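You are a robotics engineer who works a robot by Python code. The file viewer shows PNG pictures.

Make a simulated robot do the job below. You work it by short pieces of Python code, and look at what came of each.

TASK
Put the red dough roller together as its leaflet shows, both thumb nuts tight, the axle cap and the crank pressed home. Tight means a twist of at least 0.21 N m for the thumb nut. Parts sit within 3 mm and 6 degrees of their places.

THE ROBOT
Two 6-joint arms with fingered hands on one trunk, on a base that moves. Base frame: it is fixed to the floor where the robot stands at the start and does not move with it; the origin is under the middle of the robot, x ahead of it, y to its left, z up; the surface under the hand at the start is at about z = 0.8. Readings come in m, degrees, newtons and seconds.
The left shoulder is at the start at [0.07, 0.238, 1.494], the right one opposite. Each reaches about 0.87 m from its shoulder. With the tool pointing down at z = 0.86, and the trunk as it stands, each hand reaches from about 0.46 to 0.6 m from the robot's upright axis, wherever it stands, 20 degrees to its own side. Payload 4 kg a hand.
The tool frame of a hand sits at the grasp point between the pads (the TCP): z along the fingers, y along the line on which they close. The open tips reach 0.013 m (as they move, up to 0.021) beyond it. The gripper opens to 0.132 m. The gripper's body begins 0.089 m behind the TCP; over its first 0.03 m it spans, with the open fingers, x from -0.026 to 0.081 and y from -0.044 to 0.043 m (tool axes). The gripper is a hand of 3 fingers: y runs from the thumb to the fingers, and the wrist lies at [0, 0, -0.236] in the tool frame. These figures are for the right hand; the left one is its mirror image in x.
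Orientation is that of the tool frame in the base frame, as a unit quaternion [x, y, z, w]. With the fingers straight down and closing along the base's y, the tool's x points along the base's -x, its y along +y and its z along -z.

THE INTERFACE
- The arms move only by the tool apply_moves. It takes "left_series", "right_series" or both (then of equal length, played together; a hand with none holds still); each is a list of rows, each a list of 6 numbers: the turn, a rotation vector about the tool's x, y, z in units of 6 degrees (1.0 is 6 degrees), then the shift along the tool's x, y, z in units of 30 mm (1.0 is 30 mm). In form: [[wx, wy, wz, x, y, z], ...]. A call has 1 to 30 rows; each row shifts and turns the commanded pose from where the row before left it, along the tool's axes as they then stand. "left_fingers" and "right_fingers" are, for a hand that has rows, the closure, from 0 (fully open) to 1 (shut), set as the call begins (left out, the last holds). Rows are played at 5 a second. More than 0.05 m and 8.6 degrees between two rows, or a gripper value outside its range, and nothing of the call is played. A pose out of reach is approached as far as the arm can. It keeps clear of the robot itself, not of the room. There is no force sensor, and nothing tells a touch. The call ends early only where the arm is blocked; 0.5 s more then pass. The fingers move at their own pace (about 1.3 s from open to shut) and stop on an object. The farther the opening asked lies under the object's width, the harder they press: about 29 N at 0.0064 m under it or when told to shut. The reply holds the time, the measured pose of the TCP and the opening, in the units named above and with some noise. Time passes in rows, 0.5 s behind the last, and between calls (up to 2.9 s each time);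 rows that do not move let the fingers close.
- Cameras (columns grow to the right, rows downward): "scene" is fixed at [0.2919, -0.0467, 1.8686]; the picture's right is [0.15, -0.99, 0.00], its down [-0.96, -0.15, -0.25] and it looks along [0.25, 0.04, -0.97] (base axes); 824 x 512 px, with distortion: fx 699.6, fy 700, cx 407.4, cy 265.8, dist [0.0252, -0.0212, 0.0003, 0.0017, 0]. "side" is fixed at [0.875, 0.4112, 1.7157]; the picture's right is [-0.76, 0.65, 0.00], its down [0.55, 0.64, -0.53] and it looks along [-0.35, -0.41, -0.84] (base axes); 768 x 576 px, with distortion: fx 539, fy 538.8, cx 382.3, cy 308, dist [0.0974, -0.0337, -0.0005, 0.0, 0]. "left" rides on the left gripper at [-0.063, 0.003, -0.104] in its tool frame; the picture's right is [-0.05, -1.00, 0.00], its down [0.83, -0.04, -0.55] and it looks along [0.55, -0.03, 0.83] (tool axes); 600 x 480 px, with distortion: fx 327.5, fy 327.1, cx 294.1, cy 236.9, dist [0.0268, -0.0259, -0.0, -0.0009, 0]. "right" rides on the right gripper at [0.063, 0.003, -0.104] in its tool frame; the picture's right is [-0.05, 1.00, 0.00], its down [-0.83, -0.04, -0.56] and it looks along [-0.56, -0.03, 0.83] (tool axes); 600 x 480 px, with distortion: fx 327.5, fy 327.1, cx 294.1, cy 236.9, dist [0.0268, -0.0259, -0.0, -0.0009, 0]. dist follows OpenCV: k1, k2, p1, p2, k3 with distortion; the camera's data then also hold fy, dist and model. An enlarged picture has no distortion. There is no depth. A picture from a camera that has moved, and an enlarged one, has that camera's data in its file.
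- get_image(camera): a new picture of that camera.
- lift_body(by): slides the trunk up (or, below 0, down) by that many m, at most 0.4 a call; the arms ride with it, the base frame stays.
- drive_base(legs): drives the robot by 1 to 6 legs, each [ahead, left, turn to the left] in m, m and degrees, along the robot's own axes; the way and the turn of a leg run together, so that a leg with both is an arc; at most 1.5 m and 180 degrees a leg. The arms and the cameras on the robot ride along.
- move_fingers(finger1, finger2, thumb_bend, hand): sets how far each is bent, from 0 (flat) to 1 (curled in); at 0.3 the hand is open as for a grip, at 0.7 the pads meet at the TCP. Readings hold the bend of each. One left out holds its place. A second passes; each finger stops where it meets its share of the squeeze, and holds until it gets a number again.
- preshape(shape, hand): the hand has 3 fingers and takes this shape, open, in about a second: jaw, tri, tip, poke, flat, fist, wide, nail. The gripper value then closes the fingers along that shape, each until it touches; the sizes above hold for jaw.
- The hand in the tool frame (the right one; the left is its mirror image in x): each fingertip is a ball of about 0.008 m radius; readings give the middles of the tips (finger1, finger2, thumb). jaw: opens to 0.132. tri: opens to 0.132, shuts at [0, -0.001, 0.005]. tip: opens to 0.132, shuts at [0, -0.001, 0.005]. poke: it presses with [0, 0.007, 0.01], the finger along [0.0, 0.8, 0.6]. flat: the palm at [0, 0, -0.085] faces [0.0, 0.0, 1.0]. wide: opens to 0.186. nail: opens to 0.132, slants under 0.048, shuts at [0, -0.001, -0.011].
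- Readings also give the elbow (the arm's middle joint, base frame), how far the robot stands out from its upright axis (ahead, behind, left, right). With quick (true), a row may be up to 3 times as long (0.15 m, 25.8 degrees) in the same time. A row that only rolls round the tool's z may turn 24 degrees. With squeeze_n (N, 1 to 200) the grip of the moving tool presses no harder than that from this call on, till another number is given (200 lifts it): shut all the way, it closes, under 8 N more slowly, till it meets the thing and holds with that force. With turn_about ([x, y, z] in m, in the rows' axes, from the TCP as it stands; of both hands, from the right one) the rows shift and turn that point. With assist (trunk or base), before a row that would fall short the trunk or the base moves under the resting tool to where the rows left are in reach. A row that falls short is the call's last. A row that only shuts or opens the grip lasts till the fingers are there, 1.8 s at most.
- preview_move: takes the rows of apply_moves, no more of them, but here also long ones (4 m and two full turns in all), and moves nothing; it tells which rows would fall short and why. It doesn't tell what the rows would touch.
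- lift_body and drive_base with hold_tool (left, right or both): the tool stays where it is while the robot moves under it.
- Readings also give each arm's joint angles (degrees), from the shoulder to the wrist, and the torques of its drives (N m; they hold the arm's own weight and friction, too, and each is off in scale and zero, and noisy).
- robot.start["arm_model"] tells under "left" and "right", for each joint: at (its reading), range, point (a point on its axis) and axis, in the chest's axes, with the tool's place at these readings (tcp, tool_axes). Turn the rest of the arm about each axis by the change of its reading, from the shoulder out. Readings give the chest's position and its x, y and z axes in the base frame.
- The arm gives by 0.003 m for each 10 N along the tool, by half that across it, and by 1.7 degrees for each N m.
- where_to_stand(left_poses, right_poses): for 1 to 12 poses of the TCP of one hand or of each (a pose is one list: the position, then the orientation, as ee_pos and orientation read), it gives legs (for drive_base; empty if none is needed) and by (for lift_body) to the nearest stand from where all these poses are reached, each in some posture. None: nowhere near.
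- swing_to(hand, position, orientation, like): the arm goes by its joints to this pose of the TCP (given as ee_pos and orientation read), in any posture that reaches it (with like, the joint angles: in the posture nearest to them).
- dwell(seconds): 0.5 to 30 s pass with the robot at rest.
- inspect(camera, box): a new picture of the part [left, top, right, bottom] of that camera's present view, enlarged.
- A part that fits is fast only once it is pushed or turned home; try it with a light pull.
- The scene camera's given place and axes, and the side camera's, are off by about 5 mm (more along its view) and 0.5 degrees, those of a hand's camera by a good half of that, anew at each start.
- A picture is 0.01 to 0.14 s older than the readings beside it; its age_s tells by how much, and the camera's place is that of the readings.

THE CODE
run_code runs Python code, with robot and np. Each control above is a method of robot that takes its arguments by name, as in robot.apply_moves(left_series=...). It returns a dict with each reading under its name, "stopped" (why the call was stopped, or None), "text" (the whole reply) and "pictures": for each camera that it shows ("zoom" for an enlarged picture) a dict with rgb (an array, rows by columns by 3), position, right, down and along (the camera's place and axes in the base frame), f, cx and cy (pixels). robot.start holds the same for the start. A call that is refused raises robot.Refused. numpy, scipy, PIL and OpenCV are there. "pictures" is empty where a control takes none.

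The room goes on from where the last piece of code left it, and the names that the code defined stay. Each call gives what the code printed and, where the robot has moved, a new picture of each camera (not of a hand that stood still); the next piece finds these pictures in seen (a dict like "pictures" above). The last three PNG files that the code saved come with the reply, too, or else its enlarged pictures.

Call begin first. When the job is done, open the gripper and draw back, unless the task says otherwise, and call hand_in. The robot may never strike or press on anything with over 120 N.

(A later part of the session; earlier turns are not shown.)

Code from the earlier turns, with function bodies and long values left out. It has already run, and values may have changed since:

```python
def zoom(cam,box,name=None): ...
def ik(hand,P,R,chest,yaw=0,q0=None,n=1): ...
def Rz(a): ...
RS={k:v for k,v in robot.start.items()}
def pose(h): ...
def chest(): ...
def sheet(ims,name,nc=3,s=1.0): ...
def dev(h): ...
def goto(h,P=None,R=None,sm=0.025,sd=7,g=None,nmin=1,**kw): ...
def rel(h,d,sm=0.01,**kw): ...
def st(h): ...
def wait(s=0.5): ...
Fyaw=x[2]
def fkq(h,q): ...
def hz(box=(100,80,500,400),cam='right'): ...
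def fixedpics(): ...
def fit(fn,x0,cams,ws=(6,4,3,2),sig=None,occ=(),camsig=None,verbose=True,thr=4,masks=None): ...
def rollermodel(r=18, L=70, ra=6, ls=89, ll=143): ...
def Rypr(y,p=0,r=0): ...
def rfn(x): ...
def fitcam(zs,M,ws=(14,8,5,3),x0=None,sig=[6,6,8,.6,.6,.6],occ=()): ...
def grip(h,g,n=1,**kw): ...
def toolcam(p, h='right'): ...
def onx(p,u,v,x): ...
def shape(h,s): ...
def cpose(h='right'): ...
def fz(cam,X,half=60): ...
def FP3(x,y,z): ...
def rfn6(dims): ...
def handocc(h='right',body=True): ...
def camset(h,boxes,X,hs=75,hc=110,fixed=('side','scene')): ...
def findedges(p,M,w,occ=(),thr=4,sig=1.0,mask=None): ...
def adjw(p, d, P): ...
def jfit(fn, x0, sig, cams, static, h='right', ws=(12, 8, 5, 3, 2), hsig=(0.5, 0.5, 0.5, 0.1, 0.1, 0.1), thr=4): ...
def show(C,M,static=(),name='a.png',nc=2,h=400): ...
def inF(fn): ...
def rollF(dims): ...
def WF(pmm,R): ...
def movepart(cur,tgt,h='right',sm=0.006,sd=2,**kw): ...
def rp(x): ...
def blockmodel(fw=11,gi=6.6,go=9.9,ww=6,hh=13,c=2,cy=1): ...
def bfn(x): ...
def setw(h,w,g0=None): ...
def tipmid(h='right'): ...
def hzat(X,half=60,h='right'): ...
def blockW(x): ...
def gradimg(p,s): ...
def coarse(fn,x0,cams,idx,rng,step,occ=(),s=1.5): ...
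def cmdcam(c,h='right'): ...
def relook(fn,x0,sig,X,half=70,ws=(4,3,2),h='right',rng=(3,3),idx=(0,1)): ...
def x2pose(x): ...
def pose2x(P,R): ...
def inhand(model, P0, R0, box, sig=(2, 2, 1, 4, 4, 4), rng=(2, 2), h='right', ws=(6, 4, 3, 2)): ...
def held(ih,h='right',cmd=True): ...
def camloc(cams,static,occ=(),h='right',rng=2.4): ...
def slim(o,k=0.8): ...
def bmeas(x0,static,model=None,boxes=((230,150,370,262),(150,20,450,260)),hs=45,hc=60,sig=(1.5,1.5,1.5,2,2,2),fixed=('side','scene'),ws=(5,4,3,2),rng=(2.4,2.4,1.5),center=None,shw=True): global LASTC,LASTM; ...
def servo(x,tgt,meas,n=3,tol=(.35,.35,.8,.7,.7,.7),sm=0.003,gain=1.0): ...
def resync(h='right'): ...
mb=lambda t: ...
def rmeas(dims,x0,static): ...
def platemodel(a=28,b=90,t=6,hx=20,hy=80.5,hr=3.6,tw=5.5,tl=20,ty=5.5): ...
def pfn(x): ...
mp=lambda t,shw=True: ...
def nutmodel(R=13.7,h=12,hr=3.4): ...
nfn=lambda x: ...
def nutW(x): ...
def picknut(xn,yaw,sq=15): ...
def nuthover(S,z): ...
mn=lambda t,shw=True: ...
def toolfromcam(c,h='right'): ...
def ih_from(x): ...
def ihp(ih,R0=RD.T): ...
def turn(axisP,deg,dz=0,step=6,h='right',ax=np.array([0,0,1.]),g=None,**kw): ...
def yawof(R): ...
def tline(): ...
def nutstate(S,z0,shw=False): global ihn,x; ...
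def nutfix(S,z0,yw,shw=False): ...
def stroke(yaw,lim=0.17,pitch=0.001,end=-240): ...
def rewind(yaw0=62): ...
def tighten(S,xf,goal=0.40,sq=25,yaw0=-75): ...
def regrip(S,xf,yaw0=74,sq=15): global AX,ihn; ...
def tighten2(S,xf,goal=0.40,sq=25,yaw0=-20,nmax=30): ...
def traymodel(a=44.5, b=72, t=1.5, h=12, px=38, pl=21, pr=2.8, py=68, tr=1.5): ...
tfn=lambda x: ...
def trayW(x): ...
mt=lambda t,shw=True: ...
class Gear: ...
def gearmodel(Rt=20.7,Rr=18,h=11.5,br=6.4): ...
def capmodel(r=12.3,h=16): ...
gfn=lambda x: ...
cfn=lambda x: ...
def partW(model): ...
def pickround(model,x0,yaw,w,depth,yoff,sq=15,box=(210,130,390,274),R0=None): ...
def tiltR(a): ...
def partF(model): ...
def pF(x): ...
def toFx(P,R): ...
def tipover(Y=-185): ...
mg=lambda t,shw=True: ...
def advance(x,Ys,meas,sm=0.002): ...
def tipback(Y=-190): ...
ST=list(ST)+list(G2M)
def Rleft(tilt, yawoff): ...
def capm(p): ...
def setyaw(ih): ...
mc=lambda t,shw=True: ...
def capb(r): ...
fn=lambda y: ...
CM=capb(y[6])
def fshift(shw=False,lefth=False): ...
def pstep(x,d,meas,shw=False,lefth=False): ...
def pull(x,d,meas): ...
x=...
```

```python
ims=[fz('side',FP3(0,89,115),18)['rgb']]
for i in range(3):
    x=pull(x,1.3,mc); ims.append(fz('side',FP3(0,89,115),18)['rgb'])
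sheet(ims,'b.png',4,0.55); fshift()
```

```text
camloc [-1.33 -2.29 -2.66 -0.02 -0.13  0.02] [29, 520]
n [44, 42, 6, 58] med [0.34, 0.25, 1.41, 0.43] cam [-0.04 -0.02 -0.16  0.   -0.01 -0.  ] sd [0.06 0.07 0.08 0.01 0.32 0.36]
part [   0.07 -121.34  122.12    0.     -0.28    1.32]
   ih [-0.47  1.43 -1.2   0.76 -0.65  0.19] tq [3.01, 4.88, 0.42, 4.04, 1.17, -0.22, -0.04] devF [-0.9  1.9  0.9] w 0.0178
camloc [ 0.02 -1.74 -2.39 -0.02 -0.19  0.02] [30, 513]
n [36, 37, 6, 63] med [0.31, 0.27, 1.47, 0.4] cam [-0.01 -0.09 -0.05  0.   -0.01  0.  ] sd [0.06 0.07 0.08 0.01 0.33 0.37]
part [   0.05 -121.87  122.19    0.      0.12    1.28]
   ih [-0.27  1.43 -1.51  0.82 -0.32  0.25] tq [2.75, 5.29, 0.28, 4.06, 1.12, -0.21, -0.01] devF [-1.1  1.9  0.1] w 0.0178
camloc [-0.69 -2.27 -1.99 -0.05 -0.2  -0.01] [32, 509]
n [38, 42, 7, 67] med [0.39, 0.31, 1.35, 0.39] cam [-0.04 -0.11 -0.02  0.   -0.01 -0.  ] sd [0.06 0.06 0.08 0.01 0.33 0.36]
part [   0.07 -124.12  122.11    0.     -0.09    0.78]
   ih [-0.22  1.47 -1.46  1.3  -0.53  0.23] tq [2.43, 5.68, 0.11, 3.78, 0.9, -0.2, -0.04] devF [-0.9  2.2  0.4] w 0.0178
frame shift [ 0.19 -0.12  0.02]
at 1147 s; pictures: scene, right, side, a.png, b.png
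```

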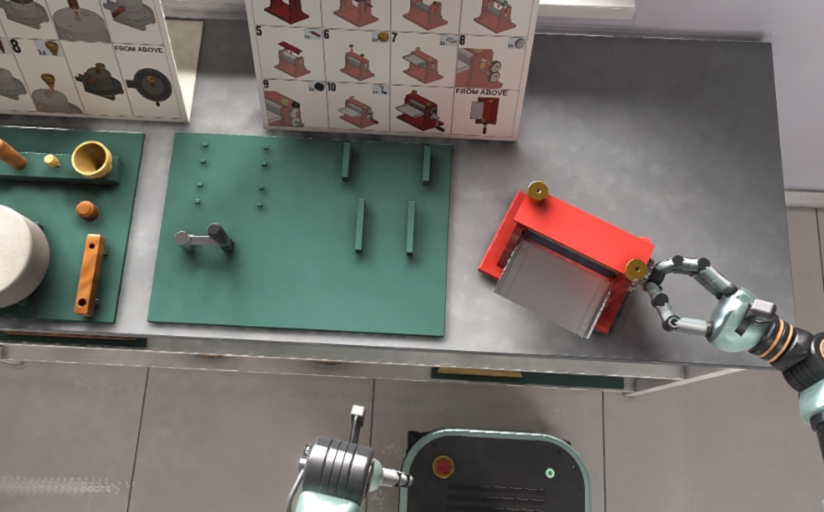

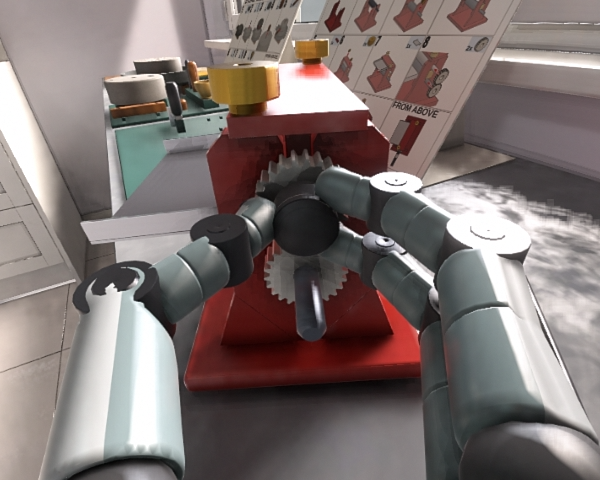

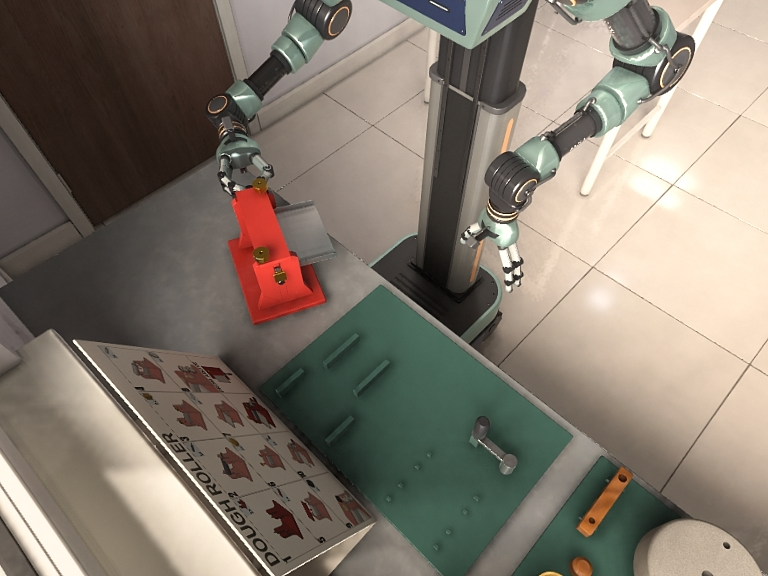

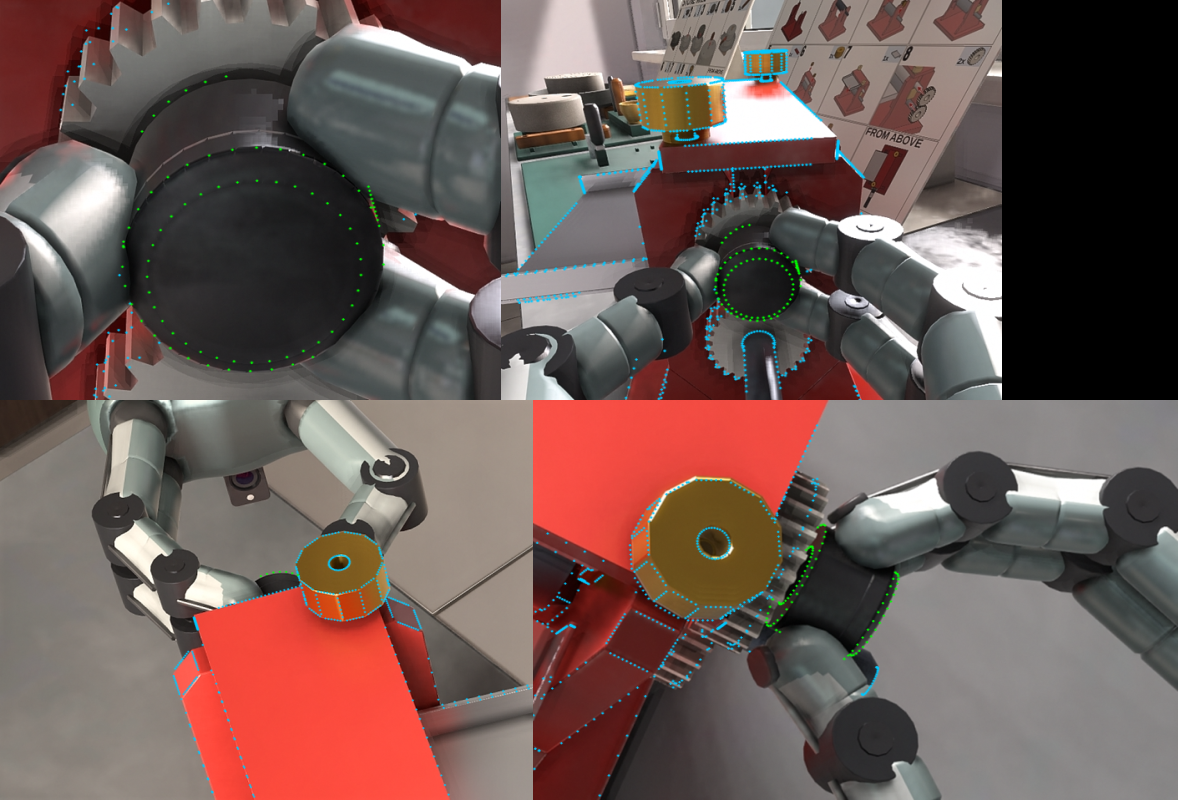

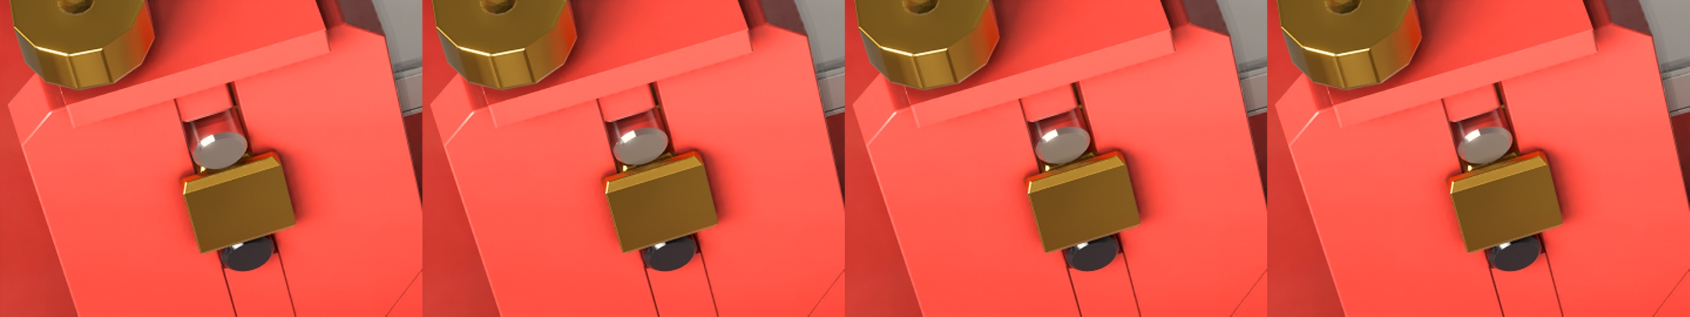

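```python
def jac(h):
    q=np.array(RS[h+'_joint angles'],float);p0,R0,_=fkq(h,q);J=np.zeros((3,7))
    for i in (0,1,3,4,5,6):
        d=q.copy();d[i]+=0.1;J[:,i]=(fkq(h,d)[0]-p0)/np.radians(0.1)
    return Rz(Fyaw).T@J
J=jac('right');print(J.round(3))
t0=np.array([3.2,4.2,0.3,4.2,1.08,-0.17,-0.05]);t1=np.array([4.32,-0.53,0.46,5.23,0.71,-0.34,-0.05])
print(np.linalg.lstsq(J.T,t1-t0,rcond=None)[0])
print(robot.start['text'][:1500])
```

```text
[[ 0.388  0.12   0.     0.005  0.074  0.222  0.   ]
 [ 0.18  -0.313  0.     0.136 -0.004 -0.007 -0.   ]
 [ 0.356 -0.098  0.     0.393  0.203 -0.08  -0.   ]]
[-1.6534 14.9439 -2.3483]
time: 0.0
left_ee_pos: [0.5347, 0.2691, 1.0317]
left_orientation: [-0.001, 1.0, 0.0, -0.001]
left_gripper_width: 0.1319
left_shape: jaw
left_bend: [0.3, 0.3, 0.3]
left_fingertips: [[-0.0119, 0.0741, 0.0053], [0.0126, 0.0745, 0.0051], [0.0002, -0.075, 0.0047]]
left_joint angles: [22.7, 4.7, 0.0, 83.3, 4.6, -105.9, 89.5]
left_joint torques: [11.54, 1.18, 0.81, 6.44, 0.05, 0.02, 0.0]
left_elbow: [0.2206, 0.2645, 1.2091]
right_ee_pos: [0.4742, -0.2027, 1.0573]
right_orientation: [0.0, 1.0, 0.0, 0.0]
right_gripper_width: 0.1317
right_shape: jaw
right_bend: [0.3, 0.3, 0.3]
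right_fingertips: [[0.0117, 0.074, 0.0045], [-0.0124, 0.0736, 0.0048], [-0.0003, -0.0749, 0.0038]]
right_joint angles: [13.3, -6.9, 0.0, 101.1, -7.3, -114.3, -91.4]
right_joint torques: [7.68, -0.99, 0.41, 3.91, 0.14, 0.07, -0.06]
right_elbow: [0.1723, -0.198, 1.1905]
trunk travel left (down, up): [-0.94, 0.0]
robot x, y, heading: [-0.0012, -0.0006, 0.0]
stands out: [0.622, 0.235, 0.353, 0.298]
chest position: [0.004, 0.0011, 1.495]
chest axes: [[1.0, 0.0, -0.0025], [0.0, 1.0, -0.0003], [0.0025, 0.0003, 1.0]]
at 1147 s; pictures: none, as the robot has not moved
```

```python
rel('right',Rz(Fyaw)@[0,0.008,0],sm=0.001);wait();t=x.copy();t[1]=-118.8;x=mc(t,False);print(RS['right_joint torques'])
grip('right',0.72);wait(0.6);rel('right',Rz(Fyaw)@[0,-0.04,0],sm=0.004);wait();st('right')
mc2=lambda t,shw=True,box=None: bmeas(t,ST,CM,boxes=(hzat(pF(t)[0],70),(100,0,500,320)),hs=45,hc=50,sig=(1.5,1.5,1.5,.01,4,4),shw=shw,rng=(2,3,2))
x=mc2(x)
```

```text
camloc [-0.29 -1.16 -2.57 -0.04 -0.19  0.05] [42, 530]
n [39, 40, 7, 31] med [0.28, 0.45, 1.29, 0.29] cam [-0.02 -0.03 -0.07  0.   -0.01  0.  ] sd [0.06 0.08 0.08 0.01 0.34 0.49]
part [   0.35 -118.76  122.27    0.     -0.73    0.27]
[3.41, 3.36, 0.2, 4.47, 1.02, -0.19, -0.04]
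g 0.72 w 0.0379 tips [[0.0117, 0.0271, 0.0052], [-0.0119, 0.028, 0.0051], [-0.0003, -0.0271, 0.0043]] bend [0.58, 0.58, 0.59]
right P [ 0.5588 -0.3847  0.9255] eul [ 61.   89.6 172.1] dev [-0.3  1.5  1. ] [ 0.19 -0.02 -0.1 ] w 0.0371 q [-15.4, 21.6, 0.0, 85.0, 121.6, -67.0, -22.2] tq [2.41, 5.86, 0.36, 3.29, 0.78, -0.13, -0.07]
camloc [ 0.43 -2.13 -2.62 -0.09 -0.02  0.05] [158, 716]
n [68, 69, 9, 55] med [0.26, 0.28, 1.48, 0.3] cam [-0.02 -0.02 -0.12 -0.   -0.01  0.01] sd [0.06 0.08 0.07 0.01 0.4  0.32]
part [   0.65 -118.81  121.1    -0.      1.2    -1.09]
at 1154 s; pictures: scene, right, side, a.png
```

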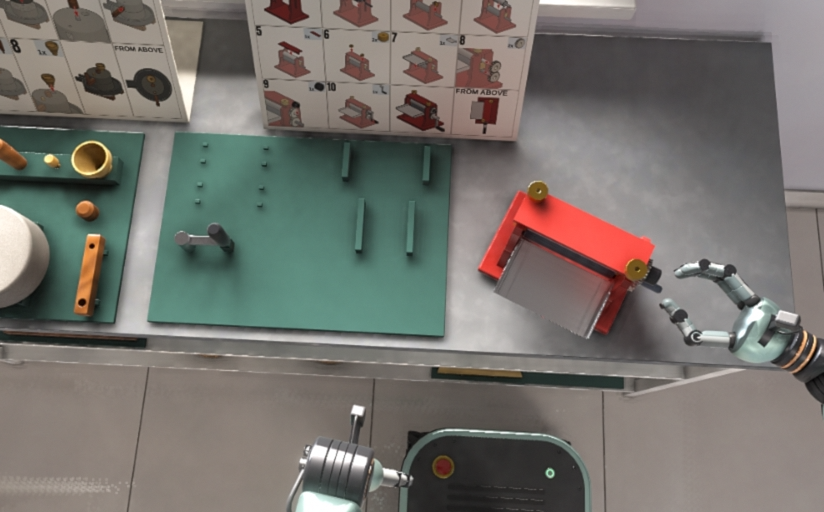

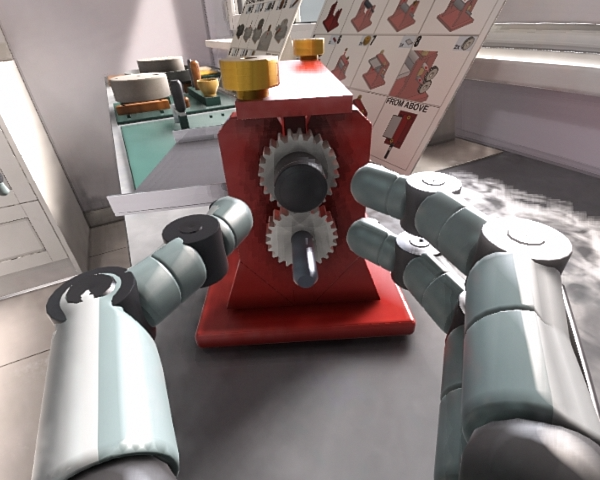

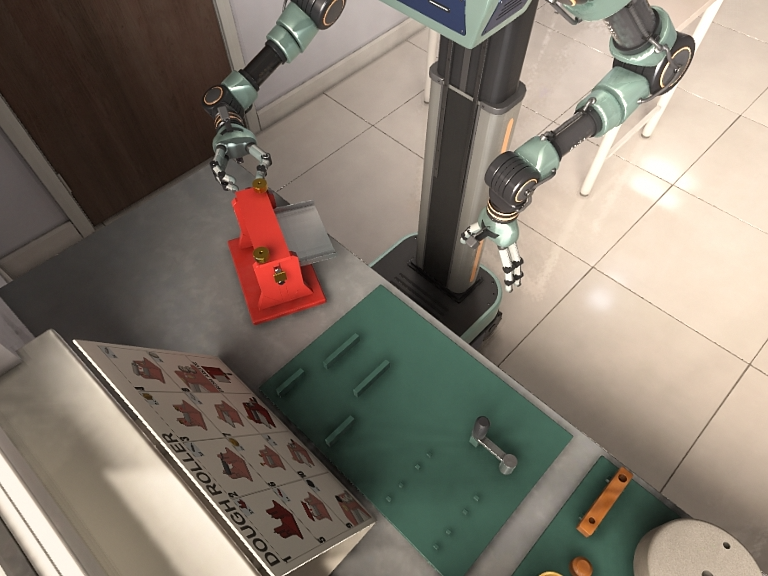

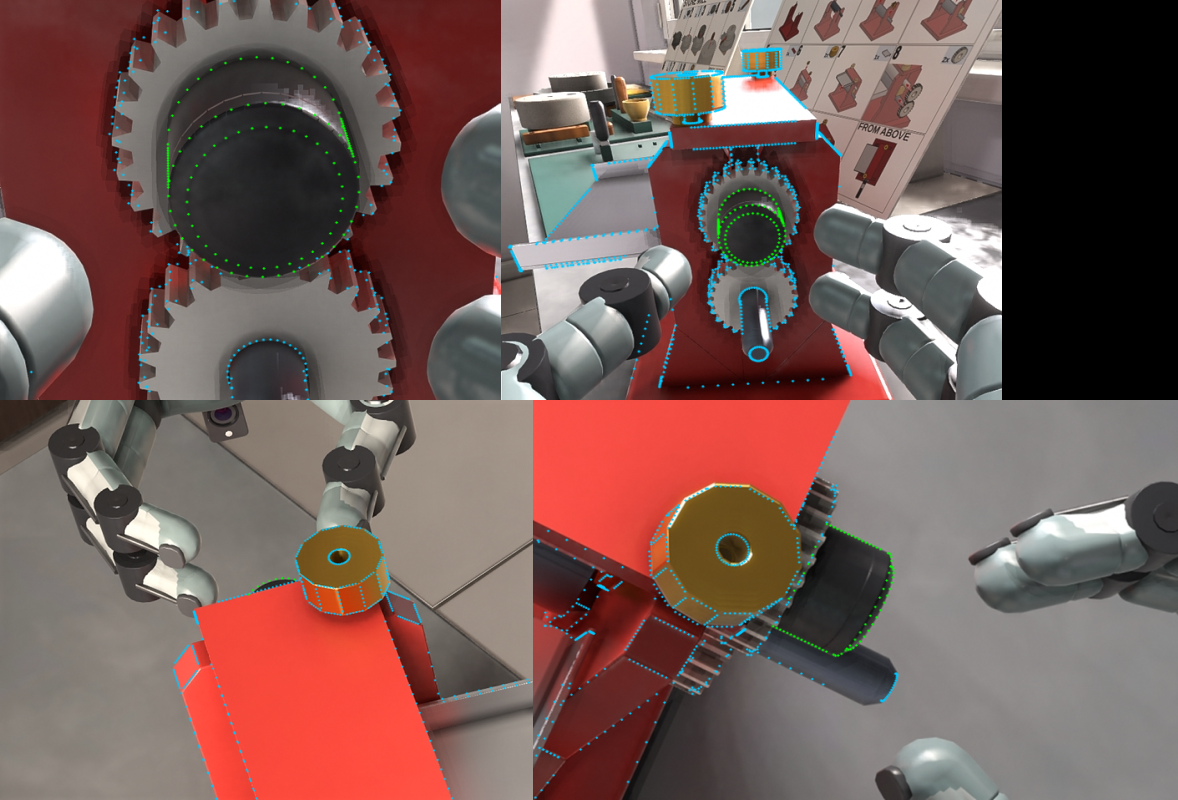

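```python
ql=np.array(RS['left_joint angles'],float);print(ql,pose('left')[0],chest(),RS['robot x, y, heading'])
RL=Rleft(35,20)
Pb=FP3(0,150,140)
qb,e=ik('left',Pb,RL,chest(),RS['robot x, y, heading'][2],[19,3,0,72,58,-95,-2]);print(qb,e)
qc,e=ik('left',FP3(0,100,100),RL,chest(),RS['robot x, y, heading'][2],[19,3,0,72,58,-95,-2]);print(qc,e)
q1=np.array([-45,14,0,132,15,-20,80.]);q2=np.array([-5,12,0,118,35,-70,40.])
for a,b in [(ql,q1),(q1,q2),(q2,qb)]:
    for s in np.linspace(0,1,6):
        p,R,pts=fkq('left',a+(b-a)*s);cam=p+R@[-0.081,0,-0.1];print(np.round(p,3),'cam',np.round(cam,3),'wrist',np.round(p-R[:,2]*.236,3),'elbow',np.round(pts[3],3))
    print()
```

```text
[-50.7  14.9   0.  129.8  10.3 -78.9  90.8] [0.2513 0.0261 0.8051] [ 0.1335 -0.2601  1.3531] [0.1337, -0.2591, 5.9]
[ 27.5   7.4   0.   65.6  61.7 -98.5  -1.7] 0.0
[ 23.2   1.9   0.   65.5  56.6 -94.   -4.2] 0.0
[0.248 0.025 0.805] cam [0.33  0.022 0.905] wrist [0.25  0.027 1.041] elbow [-0.053  0.042  1.134]
[0.309 0.018 0.815] cam [0.366 0.015 0.931] wrist [0.257 0.027 1.045] elbow [-0.048  0.042  1.129]
[0.367 0.012 0.838] cam [0.396 0.011 0.963] wrist [0.264 0.027 1.049] elbow [-0.044  0.041  1.125]
[0.42  0.008 0.872] cam [0.418 0.007 1.001] wrist [0.27  0.026 1.054] elbow [-0.039  0.041  1.121]
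[0.464 0.006 0.916] cam [0.433 0.005 1.041] wrist [0.277 0.026 1.058] elbow [-0.035  0.04   1.116]
[0.498 0.006 0.968] cam [0.439 0.005 1.082] wrist [0.283 0.026 1.063] elbow [-0.03   0.04   1.112]

[0.498 0.006 0.968] cam [0.439 0.005 1.082] wrist [0.283 0.026 1.063] elbow [-0.03   0.04   1.112]
[0.528 0.006 0.954] cam [ 0.476 -0.     1.072] wrist [0.322 0.032 1.065] elbow [0.005 0.041 1.087]
[0.557 0.001 0.947] cam [ 0.512 -0.008  1.068] wrist [0.361 0.038 1.074] elbow [0.044 0.043 1.066]
[ 0.583 -0.006  0.948] cam [ 0.544 -0.019  1.07 ] wrist [0.4   0.044 1.088] elbow [0.085 0.045 1.051]
[ 0.607 -0.017  0.957] cam [ 0.571 -0.031  1.08 ] wrist [0.438 0.05  1.107] elbow [0.128 0.047 1.042]
[ 0.627 -0.029  0.973] cam [ 0.592 -0.044  1.096] wrist [0.474 0.055 1.132] elbow [0.171 0.049 1.039]

[ 0.627 -0.029  0.973] cam [ 0.592 -0.044  1.096] wrist [0.474 0.055 1.132] elbow [0.171 0.049 1.039]
[ 0.64  -0.038  0.943] cam [ 0.614 -0.048  1.069] wrist [0.515 0.067 1.114] elbow [0.207 0.048 1.04 ]
[ 0.648 -0.051  0.924] cam [ 0.631 -0.053  1.052] wrist [0.554 0.077 1.099] elbow [0.243 0.047 1.046]
[ 0.654 -0.066  0.918] cam [ 0.644 -0.058  1.046] wrist [0.591 0.085 1.088] elbow [0.278 0.045 1.055]
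[ 0.658 -0.083  0.923] cam [ 0.653 -0.062  1.05 ] wrist [0.625 0.091 1.08 ] elbow [0.312 0.044 1.069]
[ 0.659 -0.099  0.94 ] cam [ 0.659 -0.064  1.063] wrist [0.656 0.094 1.075] elbow [0.344 0.042 1.086]
at 1154 s; pictures: none, as the robot has not moved
```

```python
shape('left','fist'); resync('left')
def jpath(h,qs,n=5):
    for a,b in zip(qs[:-1],qs[1:]):
        for s in np.linspace(0,1,n+1)[1:]:
            p,R,_=fkq(h,a+(b-a)*s);goto(h,p,R,sm=0.025,sd=7)
qb2,e=ik('left',FP3(0,165,140),RL,chest(),RS['robot x, y, heading'][2],qb)
jpath('left',[ql,q1,q2,qb2],3); wait(); st('left'); st('right'); print(RS['left_fingertips'],chest())
P=pose('left')[0]
sheet([fz('side',P,55)['rgb'],fz('scene',P,70)['rgb']],'a.png',2,1.0)
```

```text
fist 0.0 [[-0.0123, -0.0363, -0.0751], [0.0117, -0.0354, -0.0741], [-0.0002, 0.0111, -0.0052]]
left P [ 0.6673 -0.0839  0.9414] eul [-89.  -54.9   0. ] dev [0.1 0.7 0.7] [ 0.06  0.07 -0.02] w 0.0 q [28.7, 9.3, 0.0, 64.2, 63.2, -98.9, -2.5] tq [12.47, 1.32, 0.68, 6.77, 0.78, -0.03, 0.02]
right P [ 0.5602 -0.3831  0.9247] eul [ 65.5  89.5 176.5] dev [1.1 3.1 0.2] [ 0.3  -0.04  0.01] w 0.0371 q [-15.6, 21.6, 0.0, 85.1, 121.7, -67.0, -22.3] tq [2.18, 6.36, 0.11, 3.76, 0.8, -0.13, -0.09]
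[[-0.0113, -0.0349, -0.0766], [0.0117, -0.0339, -0.0763], [-0.0001, 0.0106, -0.0073]] [ 0.1353 -0.2604  1.3521]
at 1168 s; pictures: scene, right, left, side, a.png
```

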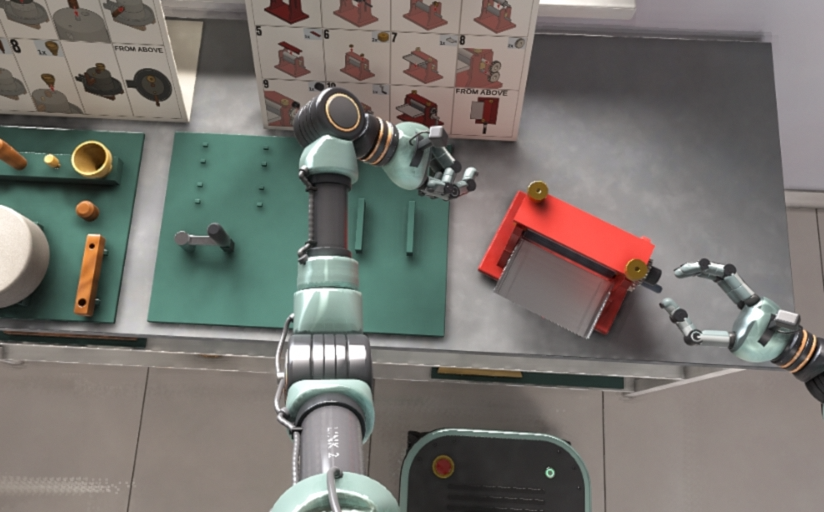

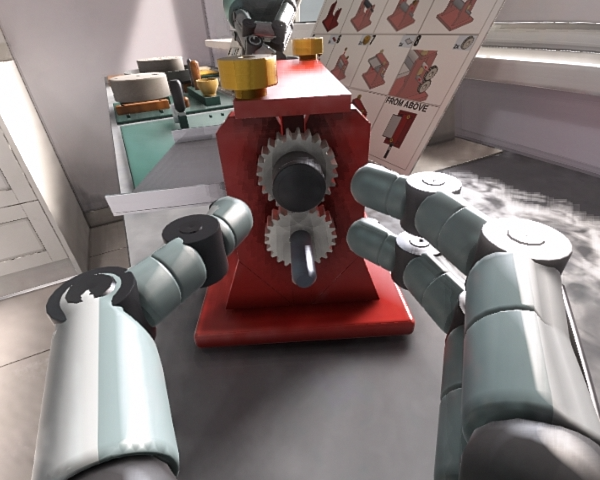

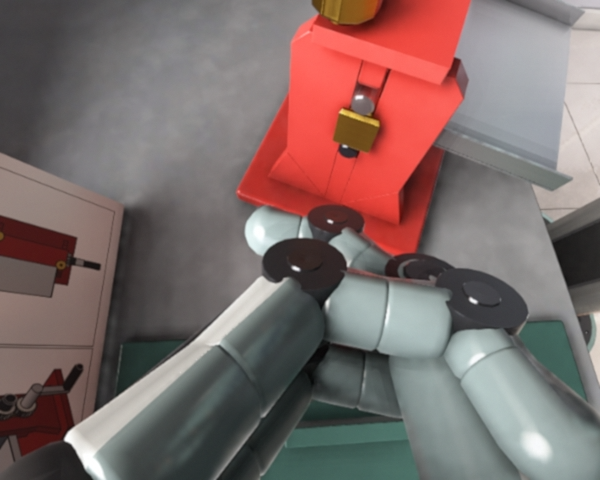

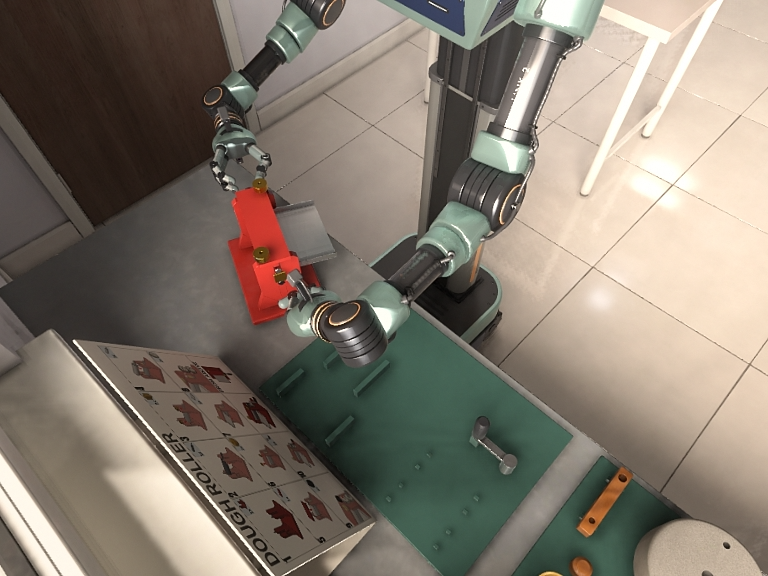

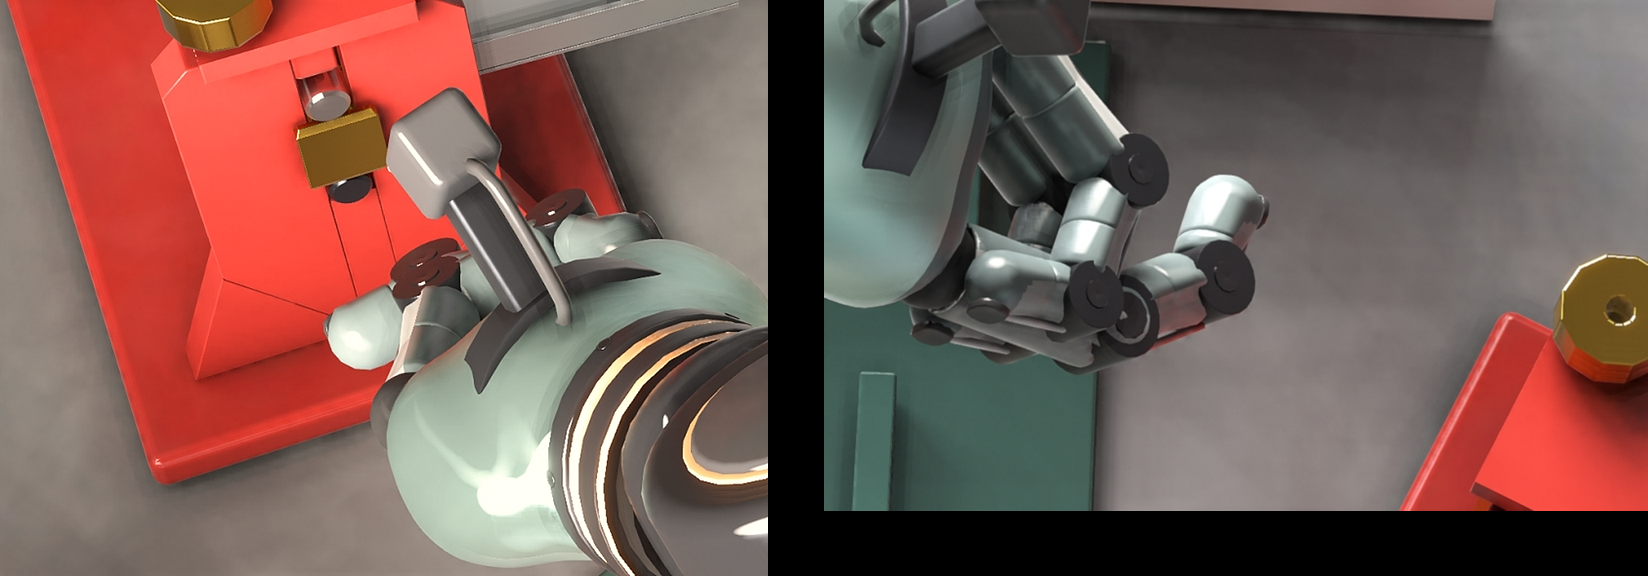

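```python
shape('left','jaw'); resync('left'); grip('left',1.0,squeeze_n=200); wait(1.0); print(RS['left_fingertips'])
RL=Rleft(32,15); NL=np.array([0,-0.012,0.015])
def lgo(Y,X=0,Z=101,sm=0.006): goto('left',FP3(X,Y,Z)-RL@NL,RL,sm=sm,sd=3)
lgo(135,Z=115,sm=0.01); lgo(103); wait(); st('left')
def lv(name='a.png'):
    X=FP3(0,92,101);a=zoom('left',(190,130,410,306));sheet([fz('side',X,35)['rgb'],fz('scene',X,40)['rgb'],a['rgb']],name,3,0.75)
lv()
```

```text
jaw 0.0577 [[-0.0116, -0.0454, -0.0304], [0.0123, -0.0454, -0.0315], [0.0011, -0.0274, 0.0132]]
g 1.0 w 0.0001 tips [[-0.0118, -0.0279, -0.0172], [0.012, -0.0282, -0.017], [0.0003, -0.001, 0.0028]] bend [0.89, 0.89, 0.83]
[[-0.0118, -0.0279, -0.0172], [0.012, -0.0282, -0.017], [0.0003, -0.001, 0.0028]]
left P [ 0.6564 -0.1328  0.9099] eul [-94.4 -58.1   0.4] dev [-0.9 -0.9  1. ] [-0.11 -0.21 -0.07] w 0.0001 q [29.7, 3.9, 0.0, 55.6, 60.4, -97.3, -10.5] tq [13.1, 0.64, 0.7, 6.59, 0.79, -0.13, 0.01]
at 1180 s; pictures: scene, left, side, a.png
```

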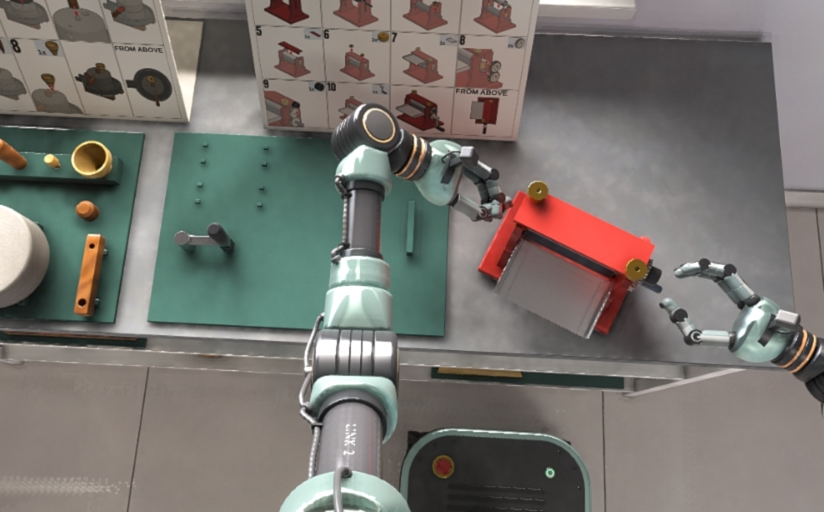

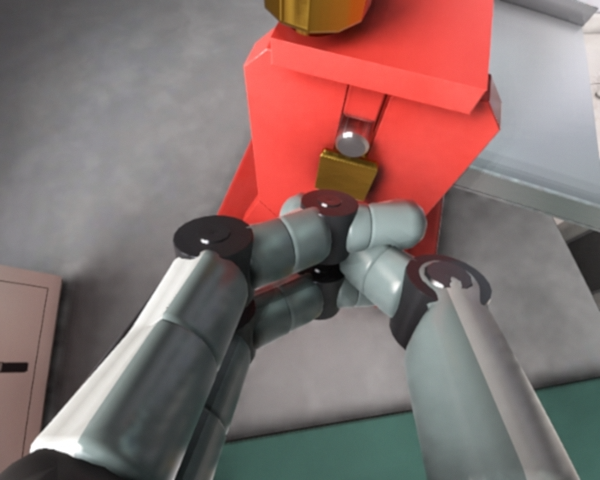

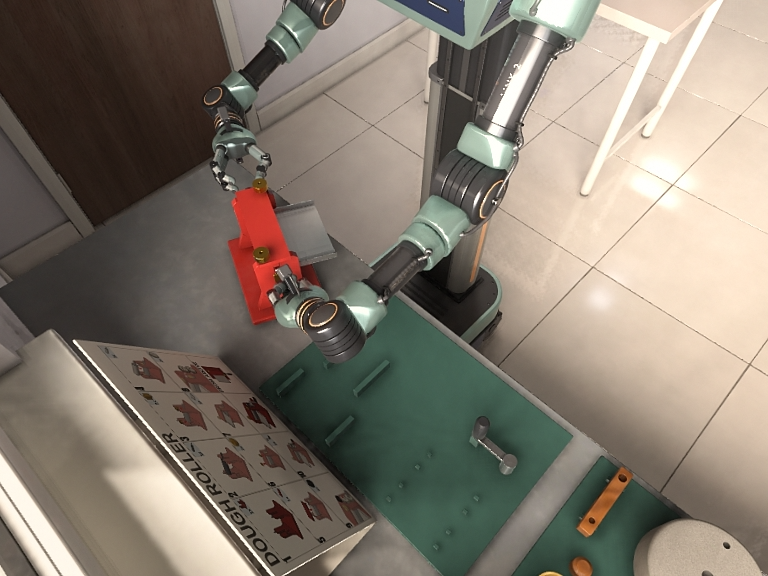

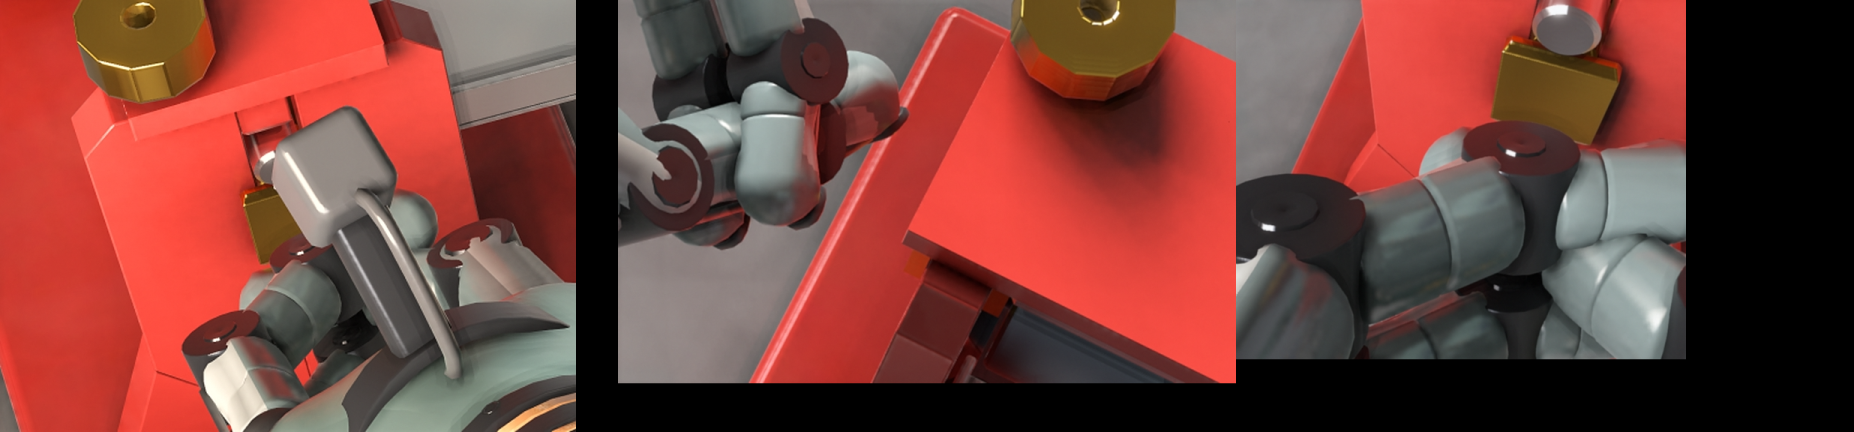

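```python
lgo(150,Z=125,sm=0.01); grip('left',0.2,n=3); wait(1.5); print(RS['left_fingertips'])
grip('left',1.0); wait(1.0); print(RS['left_fingertips'])
T=np.array(RS['left_fingertips'])
if abs(T[0,1]-0.008)<0.004:
    lgo(125,Z=110,sm=0.01); lgo(103); wait(); st('left'); lv()
fshift(lefth=True)
```

```text
g 0.2 w 0.105 tips [[-0.0119, 0.0616, 0.0056], [0.0125, 0.0603, 0.0049], [-0.0004, -0.0621, 0.0043]] bend [0.38, 0.38, 0.38]
[[-0.0119, 0.0616, 0.0056], [0.0125, 0.0603, 0.0049], [-0.0004, -0.0621, 0.0043]]
g 1.0 w 0.0001 tips [[-0.0122, 0.0019, 0.0039], [0.0117, 0.0035, 0.004], [-0.0003, -0.0065, 0.0025]] bend [0.72, 0.72, 0.71]
[[-0.0115, 0.0001, 0.0023], [0.0121, -0.0001, 0.0023], [0.0, -0.0014, 0.001]]
frame shift [ 0.23 -0.1  -0.  ]
at 1192 s; pictures: scene, left, side, 1895_zoom.png, 1896_zoom.png, 1897_zoom.png
```

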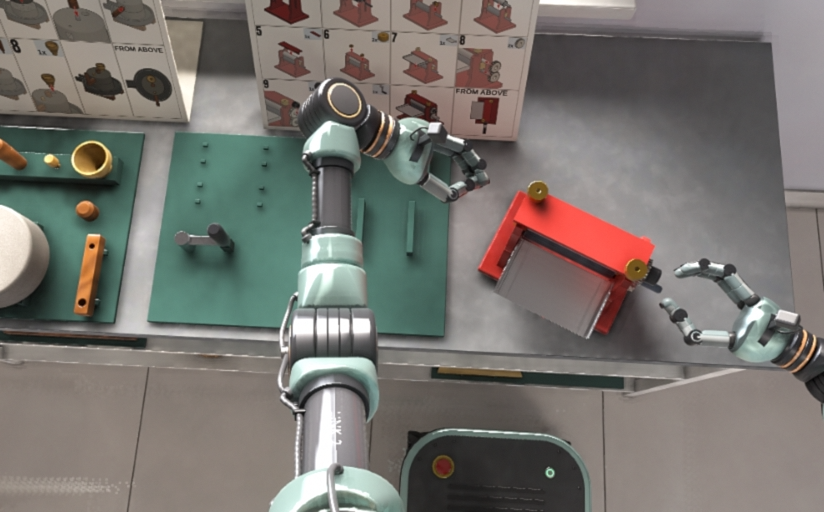

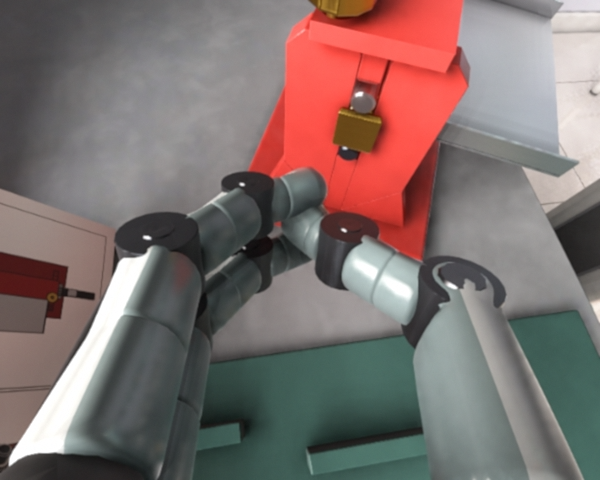

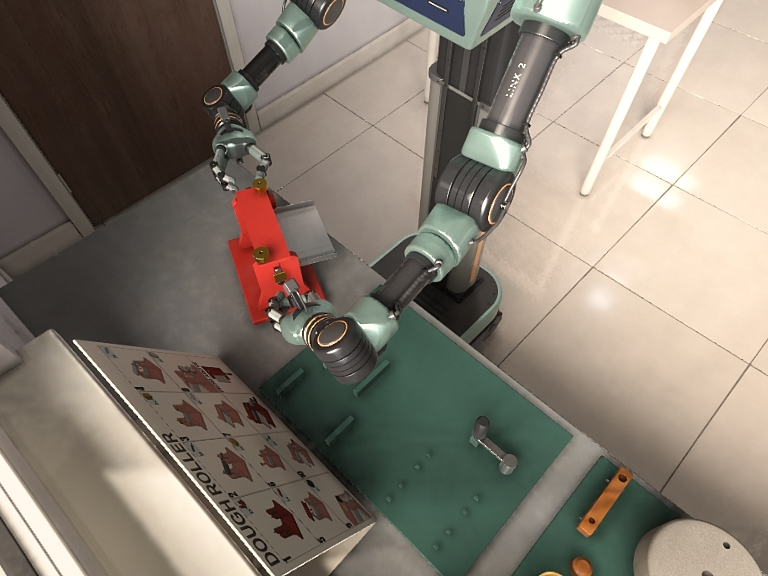

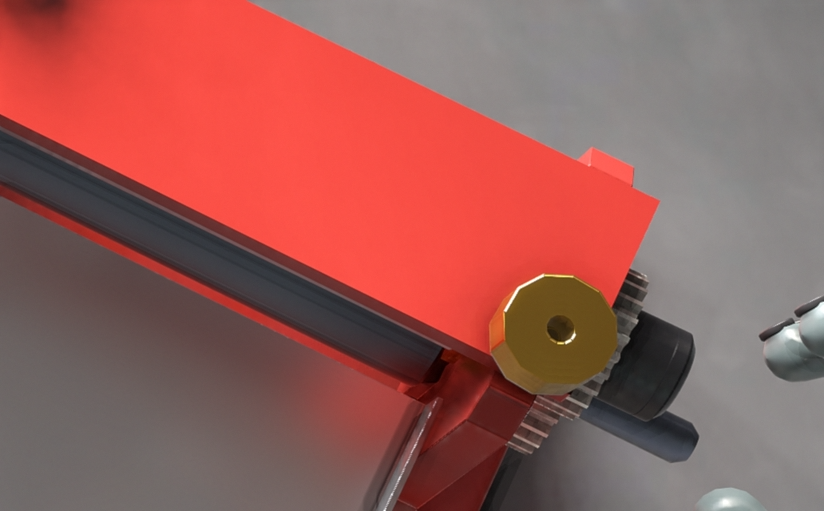

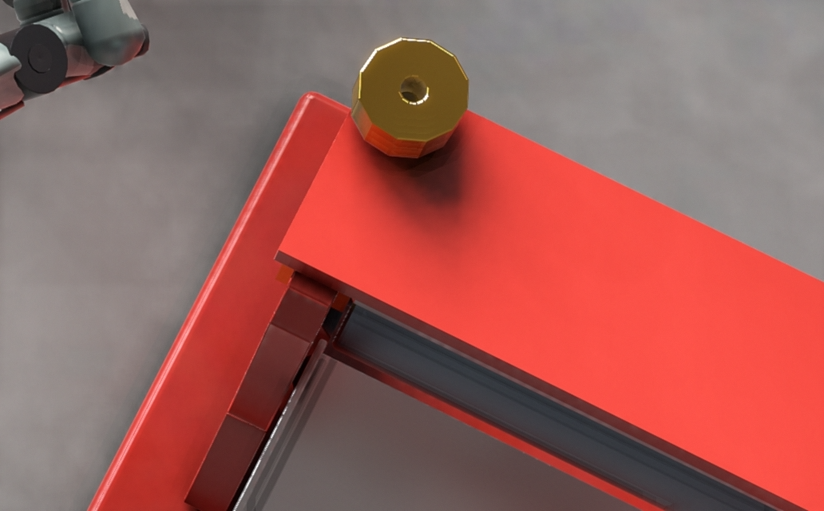

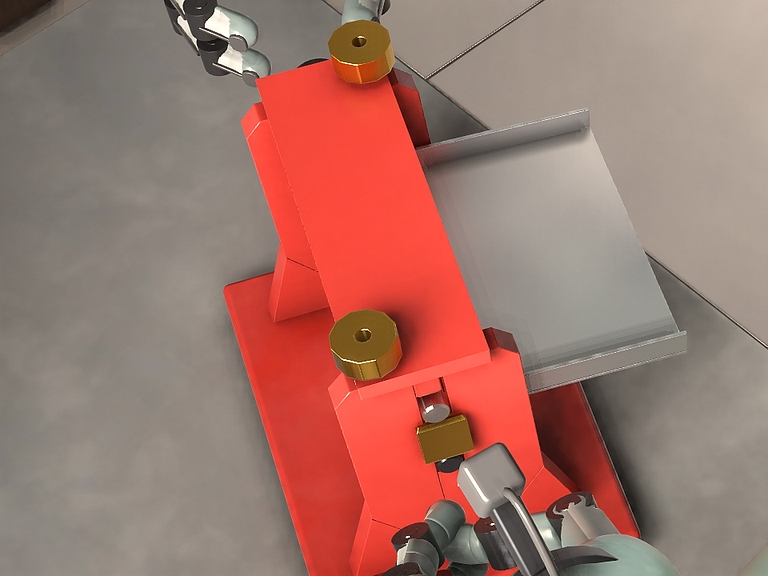

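```python
NL=np.array([-0.012,0.004,0.014])
lgo(125,Z=110,sm=0.01); lgo(100); wait(); st('left')
rel('right',Rz(Fyaw)@[0,-0.012,0],sm=0.004); grip('right',1.0,squeeze_n=200); wait(1.5); print(RS['right_fingertips']); st('right')
X=FP3(0,-135,121);sheet([fz('scene',X,40)['rgb'],hz((200,110,400,270))['rgb']],'b.png',2,0.9); lv()
```

```text
left P [ 0.6398 -0.1295  0.8978] eul [-94.4 -58.1   0.4] dev [-1.  -1.4 -0.4] [-0.11 -0.21 -0.07] w 0.0001 q [26.3, 4.6, 0.0, 58.8, 61.2, -97.4, -10.7] tq [12.43, 0.82, 0.66, 6.27, 0.87, -0.1, 0.0]
g 1.0 w 0.0 tips [[0.0127, 0.0053, 0.0045], [-0.0121, 0.0034, 0.0053], [0.0, -0.0032, 0.0041]] bend [0.71, 0.71, 0.7]
[[0.0121, 0.0035, 0.0039], [-0.0124, 0.0014, 0.0037], [-0.0001, 0.0, 0.0022]]
right P [ 0.5562 -0.3965  0.9245] eul [  71.4   89.6 -177.6] dev [ 1.   1.1 -0. ] [ 0.26  0.02 -0.04] w 0.0 q [-16.4, 23.3, 0.0, 84.8, 123.8, -67.4, -23.3] tq [2.11, 6.74, 0.7, 3.29, 0.77, -0.16, -0.05]
at 1201 s; pictures: scene, right, left, side, b.png, a.png
```

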